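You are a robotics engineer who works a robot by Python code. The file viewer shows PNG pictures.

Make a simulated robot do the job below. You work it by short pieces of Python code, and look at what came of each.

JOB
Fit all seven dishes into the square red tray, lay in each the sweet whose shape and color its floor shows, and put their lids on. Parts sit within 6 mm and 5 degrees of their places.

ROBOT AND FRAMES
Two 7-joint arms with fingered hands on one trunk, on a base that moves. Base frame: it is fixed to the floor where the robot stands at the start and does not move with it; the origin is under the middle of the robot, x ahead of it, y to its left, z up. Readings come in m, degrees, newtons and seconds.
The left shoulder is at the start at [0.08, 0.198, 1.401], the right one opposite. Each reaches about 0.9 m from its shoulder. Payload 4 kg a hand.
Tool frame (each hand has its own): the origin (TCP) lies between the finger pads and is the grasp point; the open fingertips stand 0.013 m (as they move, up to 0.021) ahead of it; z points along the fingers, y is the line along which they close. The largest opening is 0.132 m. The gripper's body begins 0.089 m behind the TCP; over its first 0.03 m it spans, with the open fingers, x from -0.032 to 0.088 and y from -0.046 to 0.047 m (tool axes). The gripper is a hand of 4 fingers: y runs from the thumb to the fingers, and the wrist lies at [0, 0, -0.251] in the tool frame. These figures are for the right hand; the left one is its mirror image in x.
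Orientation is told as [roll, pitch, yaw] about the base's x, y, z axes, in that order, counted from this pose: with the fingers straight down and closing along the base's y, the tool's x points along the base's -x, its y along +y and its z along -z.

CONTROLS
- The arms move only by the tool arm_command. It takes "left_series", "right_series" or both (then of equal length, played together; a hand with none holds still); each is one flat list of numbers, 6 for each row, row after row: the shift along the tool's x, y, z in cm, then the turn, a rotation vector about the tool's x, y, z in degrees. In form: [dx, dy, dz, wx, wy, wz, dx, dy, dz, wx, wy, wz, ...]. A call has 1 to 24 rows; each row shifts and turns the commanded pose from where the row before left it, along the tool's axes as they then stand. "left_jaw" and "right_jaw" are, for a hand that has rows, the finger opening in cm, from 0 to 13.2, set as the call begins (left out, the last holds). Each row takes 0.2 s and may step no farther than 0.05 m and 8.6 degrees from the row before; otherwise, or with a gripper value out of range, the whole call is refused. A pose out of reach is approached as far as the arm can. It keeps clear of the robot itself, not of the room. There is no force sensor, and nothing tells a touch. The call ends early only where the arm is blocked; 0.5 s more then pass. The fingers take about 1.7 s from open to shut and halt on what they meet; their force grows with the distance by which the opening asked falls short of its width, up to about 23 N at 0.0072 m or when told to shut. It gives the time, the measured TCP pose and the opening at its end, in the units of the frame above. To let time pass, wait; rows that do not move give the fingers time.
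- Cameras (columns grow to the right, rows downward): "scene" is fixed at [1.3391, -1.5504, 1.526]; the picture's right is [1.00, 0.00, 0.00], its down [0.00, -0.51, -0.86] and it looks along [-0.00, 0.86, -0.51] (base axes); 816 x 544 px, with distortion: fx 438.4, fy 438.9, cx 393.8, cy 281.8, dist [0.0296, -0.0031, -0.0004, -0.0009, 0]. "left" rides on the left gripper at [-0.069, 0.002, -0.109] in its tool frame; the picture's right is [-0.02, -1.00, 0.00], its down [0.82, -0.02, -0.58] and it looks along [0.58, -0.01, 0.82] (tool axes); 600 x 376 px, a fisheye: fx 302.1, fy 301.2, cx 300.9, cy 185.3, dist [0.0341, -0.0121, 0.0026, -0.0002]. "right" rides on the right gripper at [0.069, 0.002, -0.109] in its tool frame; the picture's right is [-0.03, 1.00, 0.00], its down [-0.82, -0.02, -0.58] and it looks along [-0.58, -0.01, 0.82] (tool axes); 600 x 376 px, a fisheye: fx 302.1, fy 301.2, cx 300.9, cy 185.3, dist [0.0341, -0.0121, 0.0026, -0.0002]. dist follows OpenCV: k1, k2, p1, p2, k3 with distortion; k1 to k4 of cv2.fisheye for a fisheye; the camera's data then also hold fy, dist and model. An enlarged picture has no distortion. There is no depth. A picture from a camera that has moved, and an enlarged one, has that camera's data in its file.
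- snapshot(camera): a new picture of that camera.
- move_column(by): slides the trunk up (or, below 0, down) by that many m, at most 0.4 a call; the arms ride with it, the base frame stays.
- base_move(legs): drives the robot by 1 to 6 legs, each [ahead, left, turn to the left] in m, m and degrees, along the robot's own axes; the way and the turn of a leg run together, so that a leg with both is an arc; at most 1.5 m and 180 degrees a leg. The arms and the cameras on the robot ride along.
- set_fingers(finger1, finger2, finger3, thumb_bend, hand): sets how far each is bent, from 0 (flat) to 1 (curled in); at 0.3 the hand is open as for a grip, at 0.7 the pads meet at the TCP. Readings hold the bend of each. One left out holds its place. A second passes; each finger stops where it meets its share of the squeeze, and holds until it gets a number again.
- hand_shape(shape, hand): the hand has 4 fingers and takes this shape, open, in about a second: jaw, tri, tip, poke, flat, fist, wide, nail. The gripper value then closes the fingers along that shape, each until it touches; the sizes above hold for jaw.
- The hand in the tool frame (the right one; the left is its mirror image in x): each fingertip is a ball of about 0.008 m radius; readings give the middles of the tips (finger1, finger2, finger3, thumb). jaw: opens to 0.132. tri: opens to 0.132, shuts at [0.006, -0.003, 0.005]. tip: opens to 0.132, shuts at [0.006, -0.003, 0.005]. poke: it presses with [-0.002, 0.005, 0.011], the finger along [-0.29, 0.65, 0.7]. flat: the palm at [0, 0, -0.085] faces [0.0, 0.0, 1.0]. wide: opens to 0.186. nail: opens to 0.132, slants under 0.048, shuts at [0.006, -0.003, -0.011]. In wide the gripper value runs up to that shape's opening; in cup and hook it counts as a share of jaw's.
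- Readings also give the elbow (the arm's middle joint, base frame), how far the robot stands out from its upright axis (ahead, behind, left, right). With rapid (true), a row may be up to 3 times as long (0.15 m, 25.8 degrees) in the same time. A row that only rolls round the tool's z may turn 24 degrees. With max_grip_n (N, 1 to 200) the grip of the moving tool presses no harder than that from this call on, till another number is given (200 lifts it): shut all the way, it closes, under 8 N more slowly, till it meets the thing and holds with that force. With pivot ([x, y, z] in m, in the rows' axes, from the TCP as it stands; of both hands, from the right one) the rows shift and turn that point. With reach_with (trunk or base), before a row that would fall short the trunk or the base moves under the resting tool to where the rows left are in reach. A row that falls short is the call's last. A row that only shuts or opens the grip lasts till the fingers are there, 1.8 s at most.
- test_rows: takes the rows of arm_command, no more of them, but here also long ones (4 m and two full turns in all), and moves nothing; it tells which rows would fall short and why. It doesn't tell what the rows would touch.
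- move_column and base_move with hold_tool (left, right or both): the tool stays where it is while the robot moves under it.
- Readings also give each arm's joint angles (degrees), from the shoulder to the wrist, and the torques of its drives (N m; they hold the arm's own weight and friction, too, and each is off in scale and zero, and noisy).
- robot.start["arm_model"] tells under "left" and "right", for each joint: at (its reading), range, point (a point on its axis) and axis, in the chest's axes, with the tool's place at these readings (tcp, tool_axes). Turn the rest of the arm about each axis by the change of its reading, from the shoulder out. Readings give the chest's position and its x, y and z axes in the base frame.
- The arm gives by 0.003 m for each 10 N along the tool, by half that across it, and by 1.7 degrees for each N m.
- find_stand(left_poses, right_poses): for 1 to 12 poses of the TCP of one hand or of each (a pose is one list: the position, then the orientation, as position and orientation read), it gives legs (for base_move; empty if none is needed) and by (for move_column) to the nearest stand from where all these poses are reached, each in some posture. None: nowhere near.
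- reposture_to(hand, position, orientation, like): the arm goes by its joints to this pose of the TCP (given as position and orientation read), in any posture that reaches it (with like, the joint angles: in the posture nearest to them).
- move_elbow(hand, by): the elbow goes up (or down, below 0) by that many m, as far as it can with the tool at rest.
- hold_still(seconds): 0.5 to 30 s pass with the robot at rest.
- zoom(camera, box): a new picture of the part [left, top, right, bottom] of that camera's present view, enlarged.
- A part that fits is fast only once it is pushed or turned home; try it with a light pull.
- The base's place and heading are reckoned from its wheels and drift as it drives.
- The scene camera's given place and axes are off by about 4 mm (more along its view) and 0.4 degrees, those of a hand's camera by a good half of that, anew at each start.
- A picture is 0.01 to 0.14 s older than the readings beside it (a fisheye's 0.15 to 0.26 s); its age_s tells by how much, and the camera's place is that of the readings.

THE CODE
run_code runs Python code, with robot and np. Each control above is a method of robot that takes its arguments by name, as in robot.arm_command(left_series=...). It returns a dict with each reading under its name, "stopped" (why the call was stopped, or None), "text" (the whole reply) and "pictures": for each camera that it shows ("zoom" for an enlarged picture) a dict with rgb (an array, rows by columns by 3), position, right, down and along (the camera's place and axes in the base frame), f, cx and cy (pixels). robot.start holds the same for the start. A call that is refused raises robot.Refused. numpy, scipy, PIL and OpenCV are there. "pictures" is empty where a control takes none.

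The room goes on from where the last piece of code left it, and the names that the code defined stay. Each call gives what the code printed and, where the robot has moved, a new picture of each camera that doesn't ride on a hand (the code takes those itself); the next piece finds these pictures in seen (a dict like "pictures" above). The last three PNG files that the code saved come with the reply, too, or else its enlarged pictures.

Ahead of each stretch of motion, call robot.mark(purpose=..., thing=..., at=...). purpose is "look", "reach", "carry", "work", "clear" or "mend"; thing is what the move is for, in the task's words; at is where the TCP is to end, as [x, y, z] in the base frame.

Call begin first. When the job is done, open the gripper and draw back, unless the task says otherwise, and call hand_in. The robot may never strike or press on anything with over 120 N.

Request:
begin()

```text
The code runs in /workdir/runs/start0.
time_s: 0.0
left_position: [0.6353, 0.0215, 1.1176]
left_orientation: [0.0, 0.0, 0.0]
left_finger_gap: 0.132
left_shape: jaw
left_bend: [0.3, 0.3, 0.3, 0.3]
left_fingertips: [[-0.0181, 0.0736, 0.0046], [0.0176, 0.0741, 0.0052], [0.0184, -0.0743, 0.0045], [-0.018, -0.0738, 0.0048]]
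left_joint angles: [-17.6, 42.7, 35.6, 35.6, 117.6, 150.7, -134.7]
left_joint torques: [0.24, 20.75, 13.02, 6.99, 0.12, 0.02, -0.06]
left_elbow: [0.3529, 0.1102, 1.2761]
right_position: [0.3853, -0.3338, 1.0569]
right_orientation: [0.1, 0.1, 0.1]
right_finger_gap: 0.1318
right_shape: jaw
right_bend: [0.3, 0.3, 0.3, 0.3]
right_fingertips: [[0.0177, 0.0739, 0.0052], [-0.0177, 0.074, 0.0059], [-0.0188, -0.0741, 0.0045], [0.0178, -0.0744, 0.0045]]
right_joint angles: [24.1, -40.7, 92.4, 66.3, 106.5, 163.2, -7.6]
right_joint torques: [-1.52, 6.13, 10.98, 6.37, -0.09, -0.08, 0.01]
right_elbow: [0.1206, -0.2167, 1.1987]
trunk travel left (down, up): [-0.811, 0.029]
robot x, y, heading: [-0.0, 0.0019, 0.1]
stands out: [0.73, 0.275, 0.282, 0.416]
chest position: [0.0028, -0.0025, 1.4009]
chest axes: [[1.0, 0.0, -0.0024], [0.0, 1.0, 0.0008], [0.0024, -0.0008, 1.0]]
at 0 s; pictures: scene
```

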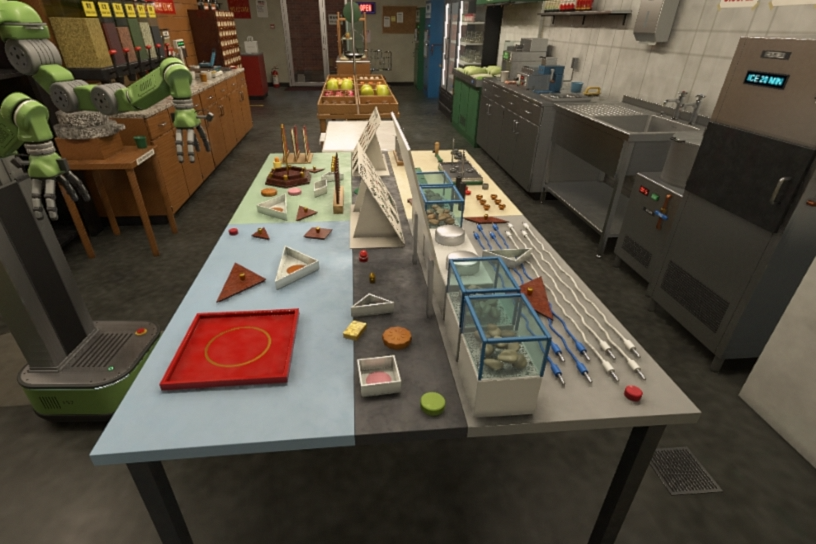

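```python
import numpy as np, cv2
from PIL import Image
print(robot.start.keys())
print({k:(v if k!='rgb' else v.shape) for k,v in robot.start['pictures']['scene'].items()})
print(robot.start['arm_model'])
r=robot.zoom(camera='scene',box=[140,220,460,433])
print({k:(v if k!='rgb' else v.shape) for k,v in r['pictures']['zoom'].items()})
r=robot.zoom(camera='scene',box=[210,110,410,243])
r=robot.zoom(camera='scene',box=[400,130,700,430])
```

```text
dict_keys(['stopped', 'text', 'time_s', 'left_position', 'left_orientation', 'left_finger_gap', 'left_shape', 'left_bend', 'left_fingertips', 'left_joint angles', 'left_joint torques', 'left_elbow', 'right_position', 'right_orientation', 'right_finger_gap', 'right_shape', 'right_bend', 'right_fingertips', 'right_joint angles', 'right_joint torques', 'right_elbow', 'trunk travel left (down, up)', 'robot x, y, heading', 'stands out', 'chest position', 'chest axes', 'pictures', 'arm_model'])
{'position': array([ 1.3391, -1.5504,  1.526 ]), 'right': array([1.   , 0.004, 0.   ]), 'down': array([ 0.002 , -0.5076, -0.8616]), 'along': array([-0.0034,  0.8616, -0.5076]), 'f': 438.4, 'cx': 393.8, 'cy': 281.8, 'fy': 438.9, 'dist': array([ 0.0296, -0.0031, -0.0004, -0.0009,  0.    ]), 'model': 'radial', 'age_s': 0.089, 'rgb': (544, 816, 3)}
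{'left': {'at': [-17.62, 42.75, 35.65, 35.62, 117.63, 150.73, -134.72], 'range': [[-107.0, 107.0], [-66.0, 124.0], [-26.0, 95.0], [2.0, 147.0], [-164.0, 164.0], [-164.0, 164.0], [-172.0, 172.0]], 'point': [[0.0763, 0.1988, 0.1002], [0.0766, 0.1987, 0.0002], [0.1855, 0.1641, -0.1229], [0.3492, 0.1121, -0.1209], [0.4482, 0.0807, -0.1138], [0.6286, 0.0234, -0.0289], [0.629, 0.0232, -0.0989]], 'axis': [[-0.0024, 0.0008, 1.0], [-0.3027, -0.9531, 0.0], [-0.3027, -0.9531, 0.0], [-0.3027, -0.9531, 0.0], [-0.8696, 0.2761, -0.4093], [-0.6127, 0.6159, 0.4952], [-0.0053, 0.0028, 1.0]], 'slides': [False, False, False, False, False, False, False], 'tcp': [0.6299, 0.0227, -0.2802], 'tool_axes': [[-1.0, -0.0012, -0.0053], [-0.0012, 1.0, -0.0028], [0.0053, -0.0028, -1.0]]}, 'right': {'at': [24.08, -40.71, 92.39, 66.27, 106.49, 163.19, -7.61], 'range': [[-107.0, 107.0], [-66.0, 124.0], [-26.0, 95.0], [2.0, 147.0], [-164.0, 164.0], [-164.0, 164.0], [-172.0, 172.0]], 'point': [[0.0763, -0.1963, 0.1005], [0.0766, -0.1964, 0.0005], [-0.0231, -0.1518, -0.1271], [0.1178, -0.2147, -0.2026], [0.2119, -0.2568, -0.1883], [0.379, -0.3315, -0.0906], [0.3792, -0.3316, -0.1606]], 'axis': [[0.0024, -0.0008, -1.0], [-0.408, -0.913, -0.0002], [-0.408, -0.913, -0.0002], [-0.408, -0.913, -0.0002], [0.8053, -0.36, 0.4711], [0.8602, -0.1151, -0.4967], [0.0039, -0.0008, -1.0]], 'slides': [False, False, False, False, False, False, False], 'tcp': [0.38, -0.3317, -0.342], 'tool_axes': [[-1.0, 0.0, -0.0039], [0.0, 1.0, -0.0008], [0.0039, -0.0008, -1.0]]}}
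{'position': array([ 1.3391, -1.5504,  1.526 ]), 'right': array([1.   , 0.004, 0.   ]), 'down': array([ 0.002 , -0.5076, -0.8616]), 'along': array([-0.0034,  0.8616, -0.5076]), 'f': 1119.8, 'cx': 643.9, 'cy': 157.4, 'age_s': 0.089, 'rgb': (542, 816, 3)}
at 0 s; pictures: 002_zoom.png, 003_zoom.png, 004_zoom.png
```

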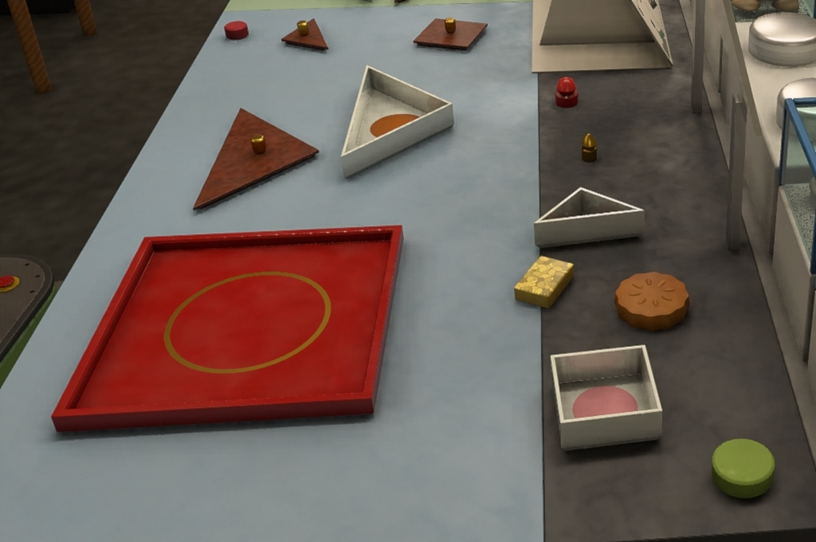

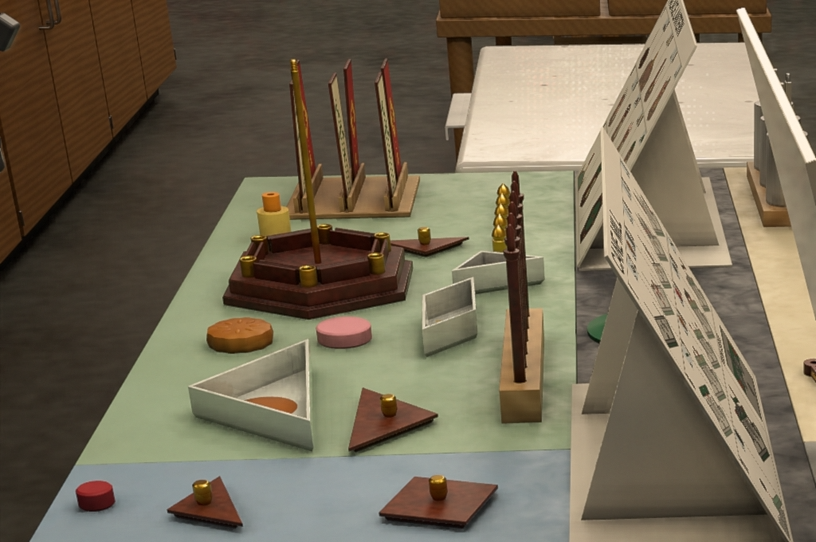

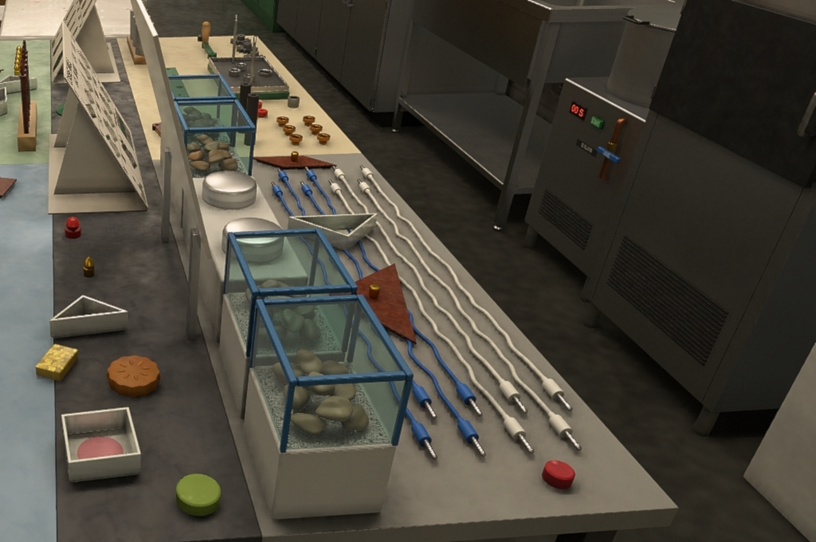

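```python
import os
P={}
def snap(cam,name=None,save=True,scale=1):
    r=robot.snapshot(camera=cam); p=r['pictures'][cam]
    if name: P[name]=p
    if save:
        im=Image.fromarray(p['rgb'])
        if scale!=1: im=im.resize((int(im.width*scale),int(im.height*scale)),Image.LANCZOS)
        im.save(f'{name or cam}.png')
    return p
p=snap('left','L0',scale=2); print({k:(v if k!='rgb' else v.shape) for k,v in p.items()})
p=snap('right','R0',scale=2); print({k:(v if k!='rgb' else v.shape) for k,v in p.items()})
p=snap('scene','S0',scale=2)
```

```text
{'position': array([0.7034, 0.0219, 1.2261]), 'right': array([ 0.0274, -0.9996,  0.0025]), 'down': array([-0.8162, -0.0209,  0.5775]), 'along': array([-0.5771, -0.0178, -0.8165]), 'f': 302.1, 'cx': 300.9, 'cy': 185.3, 'fy': 301.2, 'dist': array([ 0.0341, -0.0121,  0.0026, -0.0002]), 'model': 'fisheye', 'age_s': 0.212, 'rgb': (376, 600, 3)}
{'position': array([ 0.3164, -0.3329,  1.1657]), 'right': array([2.650e-02, 9.997e-01, 5.000e-04]), 'down': array([ 0.8167, -0.0219,  0.5766]), 'along': array([ 0.5764, -0.0149, -0.817 ]), 'f': 302.1, 'cx': 300.9, 'cy': 185.3, 'fy': 301.2, 'dist': array([ 0.0341, -0.0121,  0.0026, -0.0002]), 'model': 'fisheye', 'age_s': 0.26, 'rgb': (376, 600, 3)}
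at 0 s; pictures: L0.png, R0.png, S0.png
```

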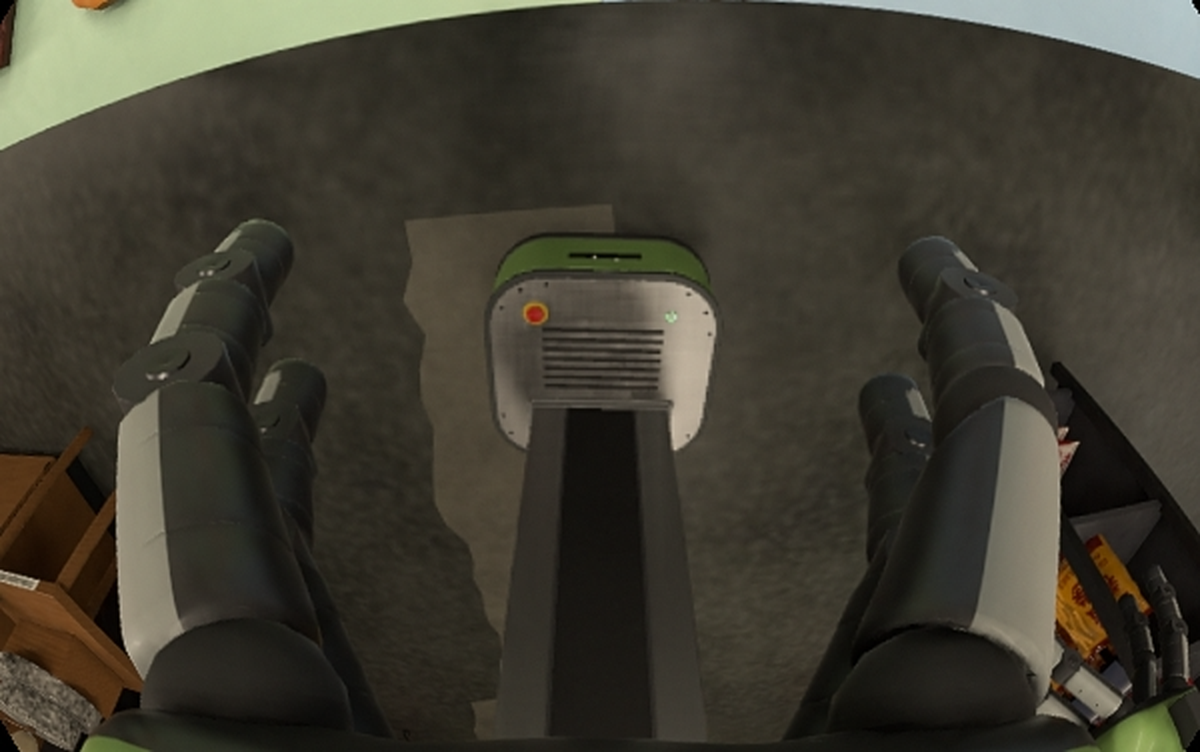

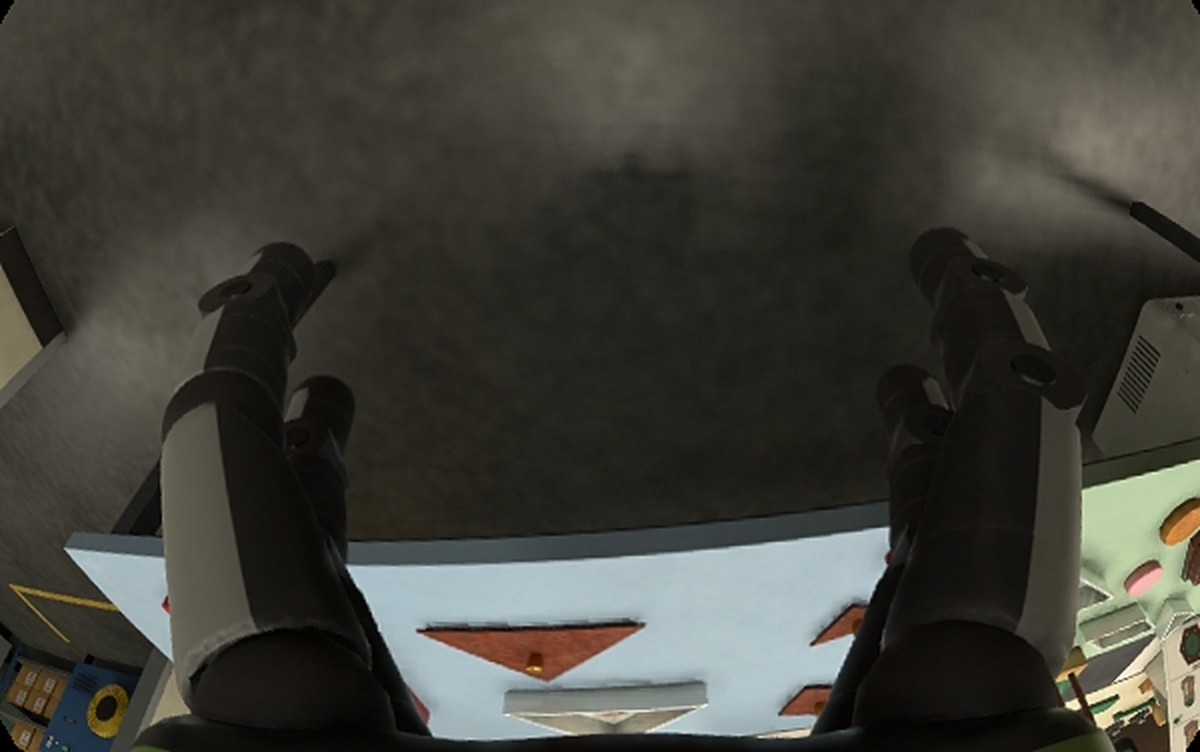

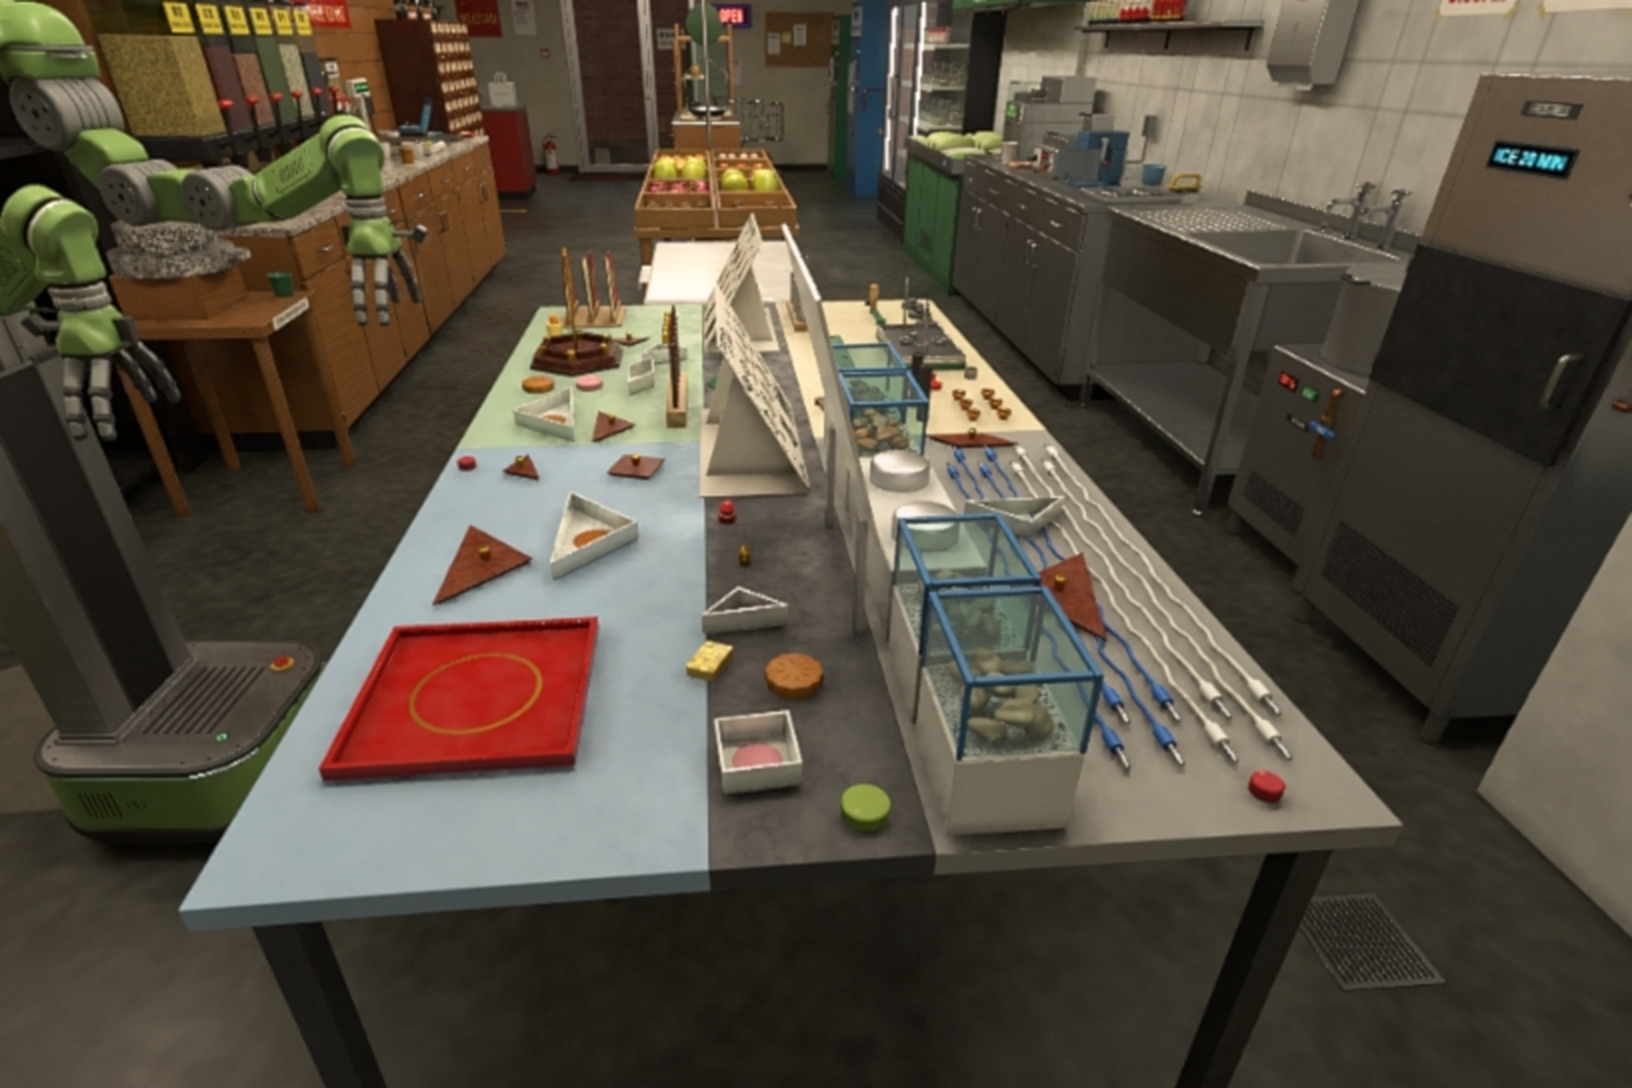

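```python
lib = r'''
import numpy as np, cv2
from PIL import Image, ImageDraw
from scipy.spatial.transform import Rotation as Rot
from scipy.optimize import least_squares
def camR(p): return np.array([p['right'],p['down'],p['along']],float)
def camRo(p):
    R=camR(p); u,s,vt=np.linalg.svd(R); return u@vt
def Kof(p): return np.array([[p['f'],0,p['cx']],[0,p.get('fy',p['f']),p['cy']],[0,0,1.]])
def rays(p,uv):
    uv=np.array(uv,float).reshape(-1,2); K=Kof(p); m=p.get('model')
    if m=='fisheye':
        xd=(uv[:,0]-K[0,2])/K[0,0]; yd=(uv[:,1]-K[1,2])/K[1,1]; td=np.hypot(xd,yd)+1e-12; t=td.copy(); k=p['dist']
        for _ in range(20):
            t=td/(1+k[0]*t**2+k[1]*t**4+k[2]*t**6+k[3]*t**8)
        d=np.c_[np.sin(t)*xd/td,np.sin(t)*yd/td,np.cos(t)]
    elif m=='radial':
        n=cv2.undistortPoints(uv.reshape(-1,1,2),K,np.array(p['dist'],float)).reshape(-1,2); d=np.c_[n,np.ones(len(n))]
    else:
        d=np.c_[(uv[:,0]-K[0,2])/K[0,0],(uv[:,1]-K[1,2])/K[1,1],np.ones(len(uv))]
    d=d@camRo(p); return d/np.linalg.norm(d,axis=1)[:,None]
def proj(p,X):
    X=np.array(X,float).reshape(-1,3); c=(X-p['position'])@camRo(p).T; K=Kof(p); m=p.get('model')
    if m=='fisheye':
        r=np.hypot(c[:,0],c[:,1])+1e-12; t=np.arctan2(r,c[:,2]); k=p['dist']; td=t*(1+k[0]*t**2+k[1]*t**4+k[2]*t**6+k[3]*t**8)
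        x=c[:,0]/r*td; y=c[:,1]/r*td
    else:
        z=np.where(c[:,2]>1e-4,c[:,2],1e-4); x=c[:,0]/z; y=c[:,1]/z
        if m=='radial':
            k1,k2,p1,p2,k3=p['dist']; r2=x*x+y*y; f=1+k1*r2+k2*r2**2+k3*r2**3
            x,y=x*f+2*p1*x*y+p2*(r2+2*x*x), y*f+p1*(r2+2*y*y)+2*p2*x*y
    return np.c_[K[0,0]*x+K[0,2],K[1,1]*y+K[1,2]]
def onz(p,uv,z):
    d=rays(p,uv); o=np.array(p['position']); t=(z-o[2])/d[:,2]; return o+d*t[:,None]
def tri(obs):
    A=np.zeros((3,3)); b=np.zeros(3); L=[]
    for p,uv in obs:
        d=rays(p,uv)[0]; M=np.eye(3)-np.outer(d,d); A+=M; b+=M@p['position']; L.append((M,np.array(p['position'])))
    X=np.linalg.solve(A,b); return X,[float(np.linalg.norm(M@(X-o))) for M,o in L]
def ortho(p,x0,x1,y0,y1,z,res=0.001,grid=0.05,name=None):
    # picture: right = +x, up = +y
    xs=np.arange(x0,x1,res); ys=np.arange(y1,y0,-res); XX,YY=np.meshgrid(xs,ys)
    uv=proj(p,np.c_[XX.ravel(),YY.ravel(),np.full(XX.size,z)]).astype(np.float32)
    im=cv2.remap(p['rgb'],uv[:,0].reshape(XX.shape),uv[:,1].reshape(XX.shape),cv2.INTER_CUBIC)
    im=np.ascontiguousarray(im)
    if grid:
        for x in np.arange(np.ceil(x0/grid)*grid,x1,grid):
            c=int(round((x-x0)/res)); cv2.putText(im,f'{x:.2f}',(c-14,12),0,0.38,(255,255,0),1)
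            for y in np.arange(np.ceil(y0/grid)*grid,y1,grid):
                r=int(round((y1-y)/res)); cv2.drawMarker(im,(c,r),(0,255,255),cv2.MARKER_CROSS,5,1)
        for y in np.arange(np.ceil(y0/grid)*grid,y1,grid):
            r=int(round((y1-y)/res)); cv2.putText(im,f'{y:.2f}',(0,r+4),0,0.38,(255,255,0),1)
    if name: Image.fromarray(im).save(name+'.png')
    return im
'''
open('lib.py','w').write(lib); exec(lib)
np.set_printoptions(precision=4,suppress=True,linewidth=150)
S0=P['S0'];R0=P['R0'];L0=P['L0']
for n,a,b in [('corner',(181,910),(66,546)),('lidA',(433,603),(417,632)),('lidB',(471,526),(645,624)),('lidC',(531,559),(548,681)),('dishA',(553,565),(504,713)),('dishB',(572,492),(707,704))]:
    print(n,tri([(S0,np.array(a)/2-0.25),(R0,np.array(b)/2-0.25)]))
Z={}
def zoom(cam,box,name=None,save=False):
    r=robot.zoom(camera=cam,box=[int(b) for b in box]); p=r['pictures']['zoom']
    if name: Z[name]=p
    if save: Image.fromarray(p['rgb']).save(f'{name}.png')
    return p
zoom('scene',[205,225,341,316],'a');zoom('scene',[320,280,456,371],'b');zoom('scene',[320,340,456,431],'c')
```

```text
corner (array([ 0.7901, -1.0163,  0.848 ]), [0.0009466813337179003, 0.0009466813337176166])
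lidA (array([ 0.8463, -0.5333,  0.8636]), [0.0001990726163685895, 0.00019907261636868033])
lidB (array([ 0.8262, -0.3057,  0.8621]), [0.0001099347470153157, 0.00010993474701536948])
lidC (array([ 0.9489, -0.41  ,  0.8628]), [0.0006517860300317794, 0.0006517860300313984])
dishA (array([ 0.9974, -0.4648,  0.8843]), [0.000216099509166631, 0.00021609950916685896])
dishB (array([ 0.9744, -0.2325,  0.8866]), [0.0009512791332255599, 0.0009512791332258608])
at 0 s; pictures: 008_zoom.png, 009_zoom.png, 010_zoom.png
```

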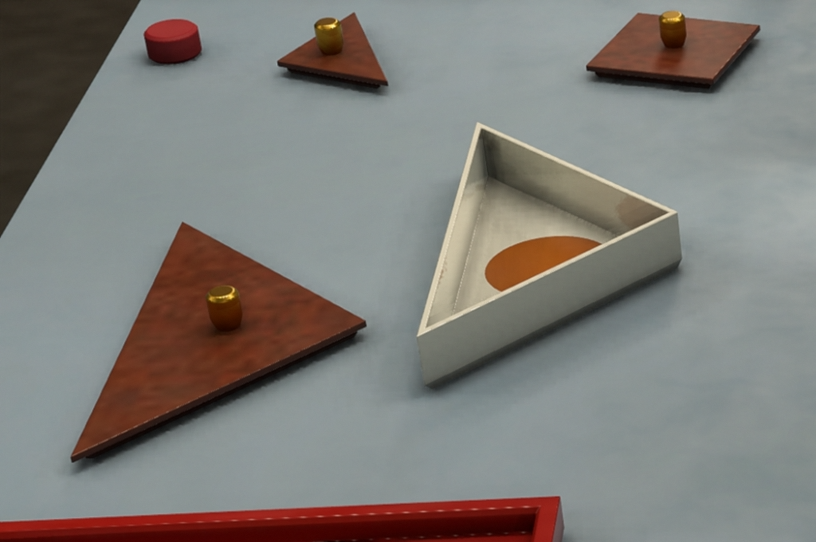

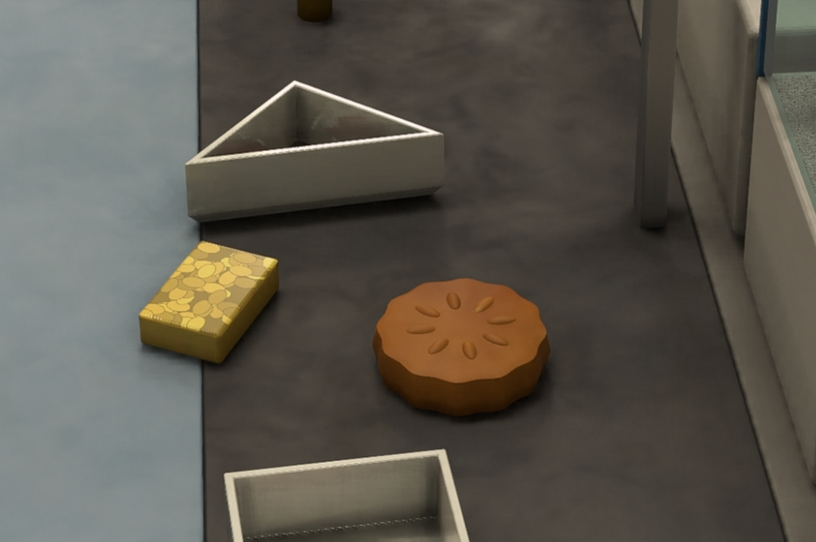

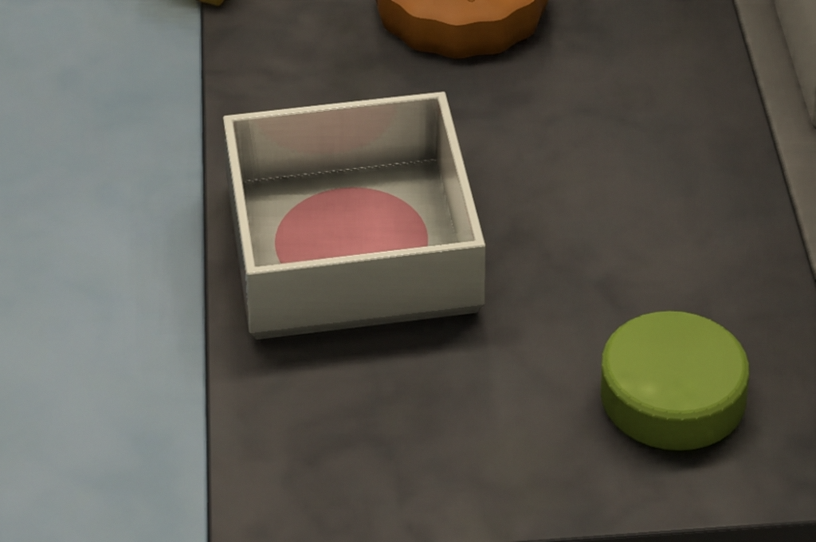

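```python
zoom('scene',[240,150,376,241],'d');zoom('scene',[440,195,576,286],'e');zoom('scene',[470,255,606,346],'f')
```

```text
at 0 s; pictures: 011_zoom.png, 012_zoom.png, 013_zoom.png
```

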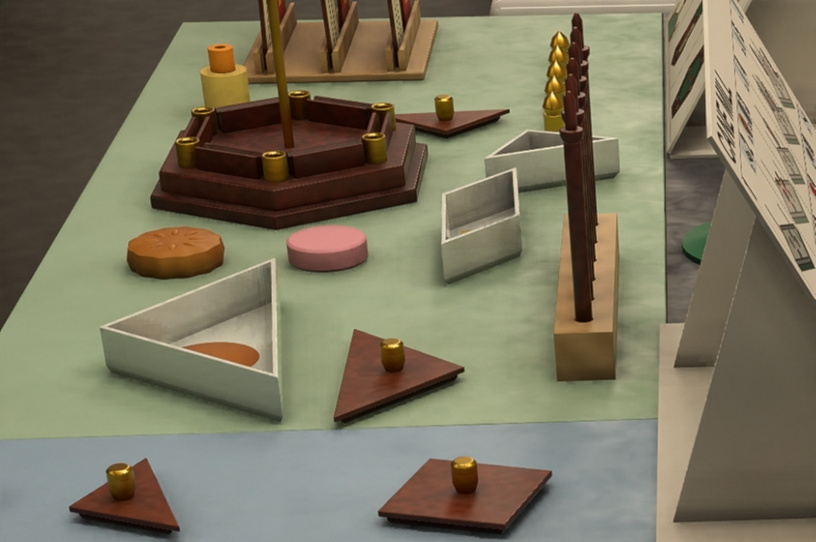

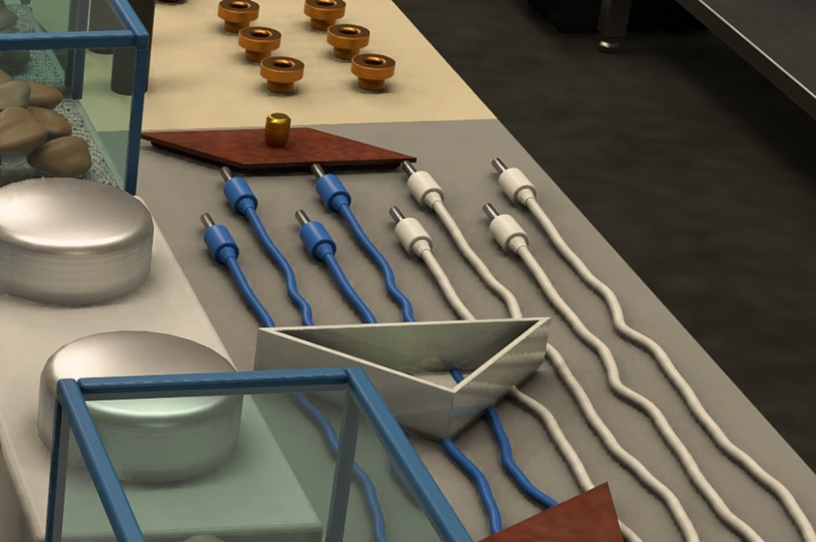

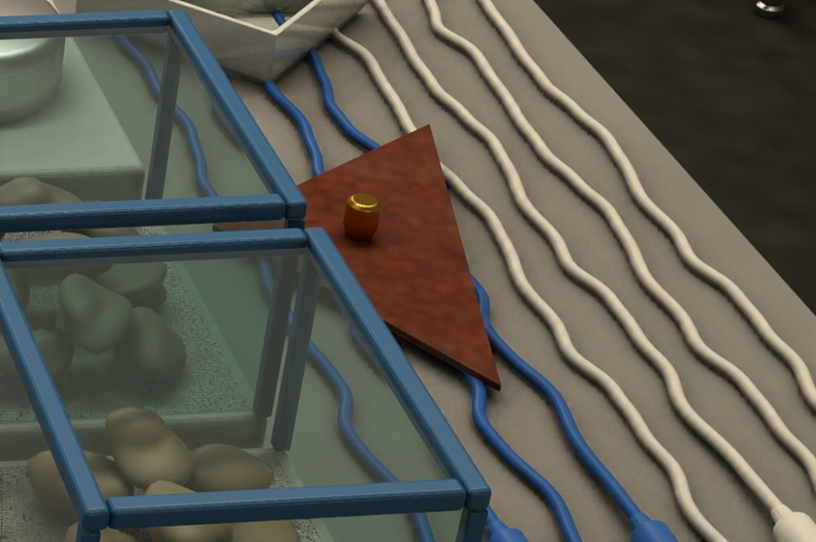

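```python
zoom('scene',[155,295,305,395],'g',True);zoom('scene',[380,125,516,216],'h',True)
ortho(S0,0.7,2.1,-1.1,1.2,0.85,res=0.002,grid=0.1,name='map');
```

```text
at 0 s; pictures: g.png, h.png, map.png
```

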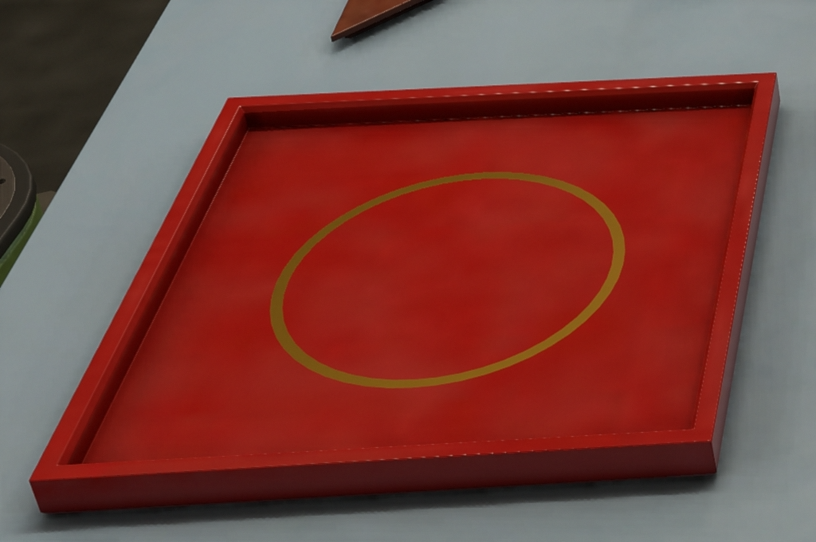

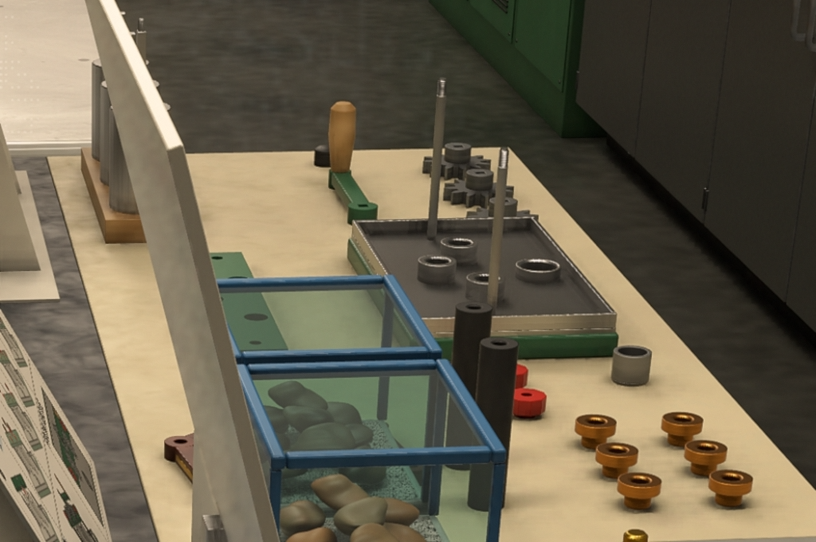

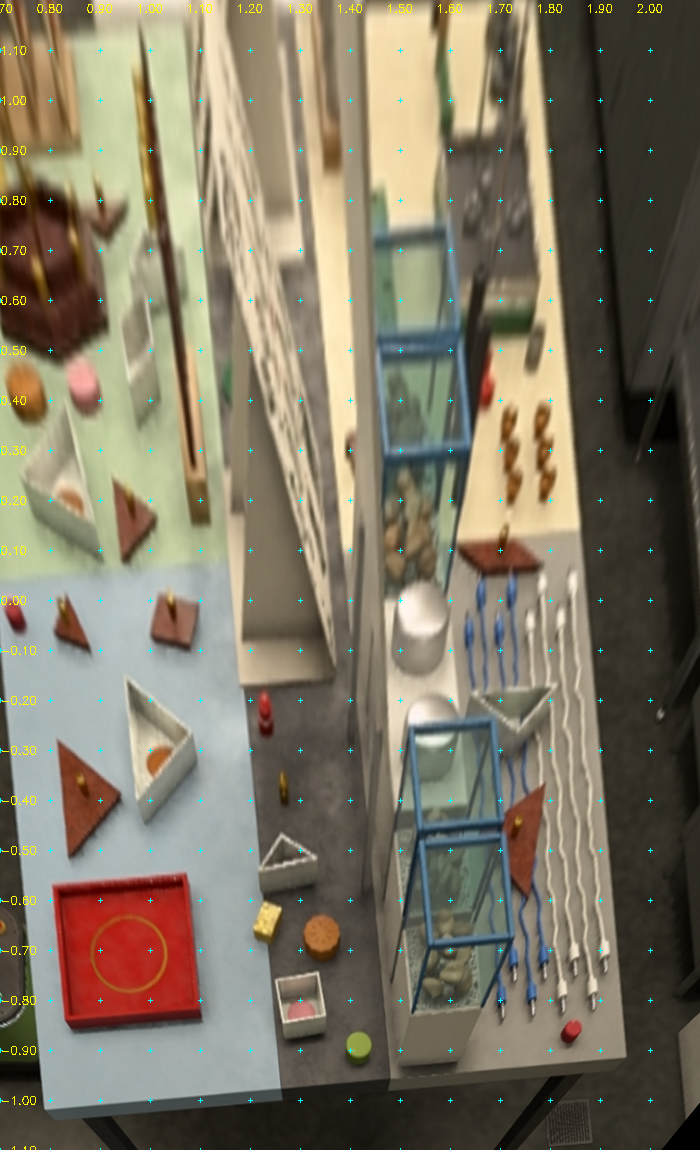

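```python
def height(p,top,bot,zb):
    B=onz(p,[bot],zb)[0]; d=rays(p,[top])[0]; o=p['position']
    t=np.dot(B[:2]-o[:2],d[:2])/np.dot(d[:2],d[:2]); return (o+t*d)[2]-zb
def sides(X): return np.array([np.linalg.norm(X[i]-X[(i+1)%len(X)]) for i in range(len(X))])
def dirs(X): return np.array([np.degrees(np.arctan2(*(X[(i+1)%len(X)]-X[i])[1::-1])) for i in range(len(X))])
g=Z['g']; zt=0.85
print('tray h',height(g,(30,481),(41,513),zt),height(g,(712,441),(717,473),zt))
for nm,uv,z in [('outer',[(228,98),(777,73),(712,441),(30,481)],0.87),('inner',[(243,106),(756,88),(696,428),(58,464)],0.87)]:
    X=onz(g,uv,z); print(nm,X,sides(X),dirs(X))
print('depth',height(g,(243,106),(248,131),0.855),height(g,(756,88),(752,105),0.855))
a=Z['a'];b=Z['b'];c=Z['c'];d=Z['d'];e=Z['e'];f=Z['f']
print('dish h',height(a,(417,336),(426,387),zt),height(c,(246,273),(253,338),zt),height(b,(186,164),(192,222),zt))
zd=0.886
for nm,p,uv,z in [('LA',a,[(417,336),(678,212),(477,122)],zd),('LAi',a,[(426,328),(667,212),(481,127)],zd),('SA',b,[(186,164),(444,134),(295,81)],zd),('SAi',b,[(203,158),(428,132),(296,86)],zd),('SQ',c,[(246,273),(485,245),(445,93),(224,116)],zd),('SQi',c,[(254,266),(474,241),(440,98),(233,120)],zd),
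   ('LB',d,[(279,378),(275,259),(101,327)],zd),('PA',d,[(442,243),(519,206),(516,168),(442,195)],zd),('SB',d,[(485,158),(618,138),(528,130)],zd),('M',e,[(453,394),(551,317),(258,328)],zd),
   ('lidLA',a,[(71,458),(367,323),(183,222)],0.86),('lidSA',a,[(278,63),(388,82),(355,13)],0.86),('lidSQ',a,[(587,68),(713,80),(760,26),(640,13)],0.86),('lidM',d,[(335,417),(465,369),(355,330)],0.86),('lidP',e,[(141,135),(241,163),(416,158),(310,127)],0.86),('lidLB',f,[(500,385),(430,124),(214,226)],0.86)]:
    X=onz(p,uv,z); print(nm,X[:,:2].round(4).tolist(),sides(X),dirs(X).round(1))
print('floor pts')
for nm,uv in [('ice fr',(1432,738)),('ice2',(1298,590)),('ctrl',(1230,535)),('sinkleg',(1198,512)),('sinkleg2',(1083,403)),('white',(1478,790)),('white2',(1631,935)),('drain',(1370,940)),('tableleg',(182,512)),('tableleg2',(312,508)),('tleg3',(350,463)),('cab',(330,445)),('cab2',(505,255))]:
    print(nm,onz(S0,[np.array(uv)/2],0)[0])
print('table',onz(S0,np.array([(181,910),(1401,825),(930,300),(540,306)])/2,0.85))
```

```text
tray h 0.016872891356128794 0.01709646611731863
outer [[ 0.8208 -0.6003  0.87  ]
 [ 1.0824 -0.5776  0.87  ]
 [ 1.1061 -0.8387  0.87  ]
 [ 0.8455 -0.8622  0.87  ]] [0.2625 0.2622 0.2617 0.2631] [   4.9498  -84.798  -174.8462   95.3884]
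inner [[ 0.8307 -0.607   0.87  ]
 [ 1.0746 -0.5907  0.87  ]
 [ 1.0981 -0.8312  0.87  ]
 [ 0.8522 -0.8528  0.87  ]] [0.2445 0.2417 0.2469 0.2467] [   3.8233  -84.4159 -175.0003   95.0019]
depth 0.014462831866010606 0.009581587675891456
dish h 0.029257363192337738 0.030944696444262343 0.03129538843433677
LA [[0.9932, -0.4634], [1.0997, -0.3346], [0.9707, -0.2269]] [0.1671 0.168  0.2376] [ 50.4 140.1 -84.6]
LAi [[0.9957, -0.4558], [1.0939, -0.3347], [0.9743, -0.2333]] [0.1559 0.1568 0.2235] [ 51.  139.7 -84.5]
SA [[1.223, -0.5969], [1.336, -0.5724], [1.2672, -0.5282]] [0.1156 0.0818 0.0817] [  12.2  147.2 -122.7]
SAi [[1.2301, -0.5921], [1.3289, -0.5708], [1.2679, -0.5325]] [0.101  0.072  0.0706] [  12.2  147.8 -122.4]
SQ [[1.2691, -0.8835], [1.3512, -0.8695], [1.3371, -0.7886], [1.2554, -0.802]] [0.0833 0.0821 0.0827 0.0827] [   9.7   99.9 -170.7  -80.5]
SQi [[1.2717, -0.8801], [1.3474, -0.8675], [1.3352, -0.7915], [1.2589, -0.8042]] [0.0768 0.077  0.0774 0.077 ] [   9.4   99.1 -170.5  -80.5]
LB [[0.9154, 0.0566], [0.8628, 0.2885], [0.7737, 0.1493]] [0.2378 0.1653 0.1693] [ 102.8 -122.6  -33.2]
PA [[0.979, 0.3244], [1.0244, 0.4109], [1.009, 0.5067], [0.9608, 0.4376]] [0.0977 0.0971 0.0843 0.1147] [  62.3   99.1 -124.9  -80.9]
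SB [[0.9803, 0.5332], [1.0824, 0.5885], [1.0049, 0.6108]] [0.1161 0.0807 0.0814] [  28.4  163.9 -107.6]
M [[1.7135, -0.3359], [1.7892, -0.2444], [1.6246, -0.2587]] [0.1188 0.1651 0.1177] [  50.4 -175.   -41. ]
lidLA [[0.8447, -0.5318], [0.9507, -0.4064], [0.8233, -0.2979]] [0.1642 0.1673 0.2348] [ 49.8 139.6 -84.8]
lidSA [[0.8164, -0.0912], [0.8903, -0.1183], [0.8437, -0.0149]] [0.0787 0.1134 0.0811] [ -20.1  114.2 -109.7]
lidSQ [[1.0063, -0.0978], [1.0853, -0.1147], [1.1036, -0.0343], [1.0248, -0.0142]] [0.0808 0.0825 0.0813 0.0856] [ -12.1   77.2  165.7 -102.5]
lidM [[0.9497, 0.0536], [1.0221, 0.1389], [0.9327, 0.2131]] [0.1119 0.1163 0.1604] [ 49.7 140.3 -83.9]
lidP [[1.6075, 0.0824], [1.6662, 0.035], [1.782, 0.0438], [1.7227, 0.0969]] [0.0756 0.1161 0.0796 0.1162] [ -38.9    4.4  138.1 -172.8]
lidLB [[1.7506, -0.6127], [1.7857, -0.3824], [1.6537, -0.4817]] [0.233  0.1653 0.1629] [  81.3 -143.   -53.5]
floor pts
ice fr [2.9678 0.1749 0.    ]
ice2 [2.9817 0.8775 0.    ]
ctrl [2.9233 1.2484 0.    ]
sinkleg [2.8812 1.4297 0.    ]
sinkleg2 [2.784 2.608 0.   ]
white [ 2.9612 -0.0047  0.    ]
white2 [ 2.9937 -0.3914  0.    ]
drain [ 2.4808 -0.413   0.    ]
tableleg [-0.9408  1.4101 -0.    ]
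tableleg2 [-0.4796  1.4477  0.    ]
tleg3 [-0.5168  1.8656  0.    ]
cab [-0.6856  2.0568  0.    ]
cab2 [-1.0489  6.0984  0.    ]
table [[ 0.7916 -1.0188  0.85  ]
 [ 1.95   -0.9149  0.85  ]
 [ 1.7666  1.1944  0.85  ]
 [ 0.5879  1.1109  0.85  ]]
at 0 s; pictures: none, as the robot has not moved
```

```python
import time
lib2=r'''
R00=np.diag([-1.,1,-1])
def rpy2R(o): return Rot.from_euler('xyz',o,degrees=True).as_matrix()@R00
def R2rpy(R): return Rot.from_matrix(R@R00).as_euler('xyz',degrees=True)
def Rz(a): return Rot.from_euler('z',a,degrees=True).as_matrix()
def pose(r,h): return np.array(r[h+'_position'],float),rpy2R(r[h+'_orientation'])
def meta(p): return {k:(v if k!='rgb' else v.shape) for k,v in p.items()}
def draw_pts(im,uv,col=(0,255,255),s=1,r=1):
    for u in uv:
        if np.all(np.abs(u)<5000): cv2.circle(im,(int(round(((u[0]+.5)*s-.5)*16)),int(round(((u[1]+.5)*s-.5)*16))),int(r*16),col,-1,cv2.LINE_AA,4)
def sphere_outline(p,c,rad,n=48):
    o=np.array(p['position']); d=c-o; L=np.linalg.norm(d); d/=L
    a=np.cross(d,[0.3,0.5,0.81]); a/=np.linalg.norm(a); b=np.cross(d,a); t=np.linspace(0,2*np.pi,n,endpoint=False)
    rr=rad*np.sqrt(1-rad**2/L**2); cc=c-d*rad**2/L
    return cc+rr*(np.outer(np.cos(t),a)+np.outer(np.sin(t),b))
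'''
open('lib.py','a').write(lib2); exec(lib2)
st=robot.start
r=robot.zoom(camera='left',box=[50,80,230,260]); print(r['text']); print(meta(r['pictures']['zoom']))
def tipview(h,box,name,gain=2.0):
    p=zoom(h,box,name); pos,R=pose(st,h)
    im=np.clip(p['rgb']*gain,0,255).astype(np.uint8).copy()
    for t in st[h+'_fingertips']:
        draw_pts(im,proj(p,sphere_outline(p,pos+R@np.array(t),0.008)))
    return im
A=tipview('left',[70,95,190,235],'lt1');B=tipview('left',[410,95,530,235],'lt2')
Image.fromarray(np.hstack([A,B])).save('lt.png')
A=tipview('right',[70,95,190,235],'rt1');B=tipview('right',[410,95,530,235],'rt2')
Image.fromarray(np.hstack([A,B])).save('rt.png')
zoom('scene',[130,50,250,170],'hand',True);
```

```text
2.25 times; it has an f, cx and cy of its own
{'position': array([0.7034, 0.0219, 1.2261]), 'right': array([ 0.0274, -0.9996,  0.0025]), 'down': array([-0.8162, -0.0209,  0.5775]), 'along': array([-0.5771, -0.0178, -0.8165]), 'f': 679.6, 'cx': 762.2, 'cy': 349.4, 'age_s': 0.212, 'rgb': (600, 600, 3)}
at 0 s; pictures: lt.png, rt.png, hand.png
```

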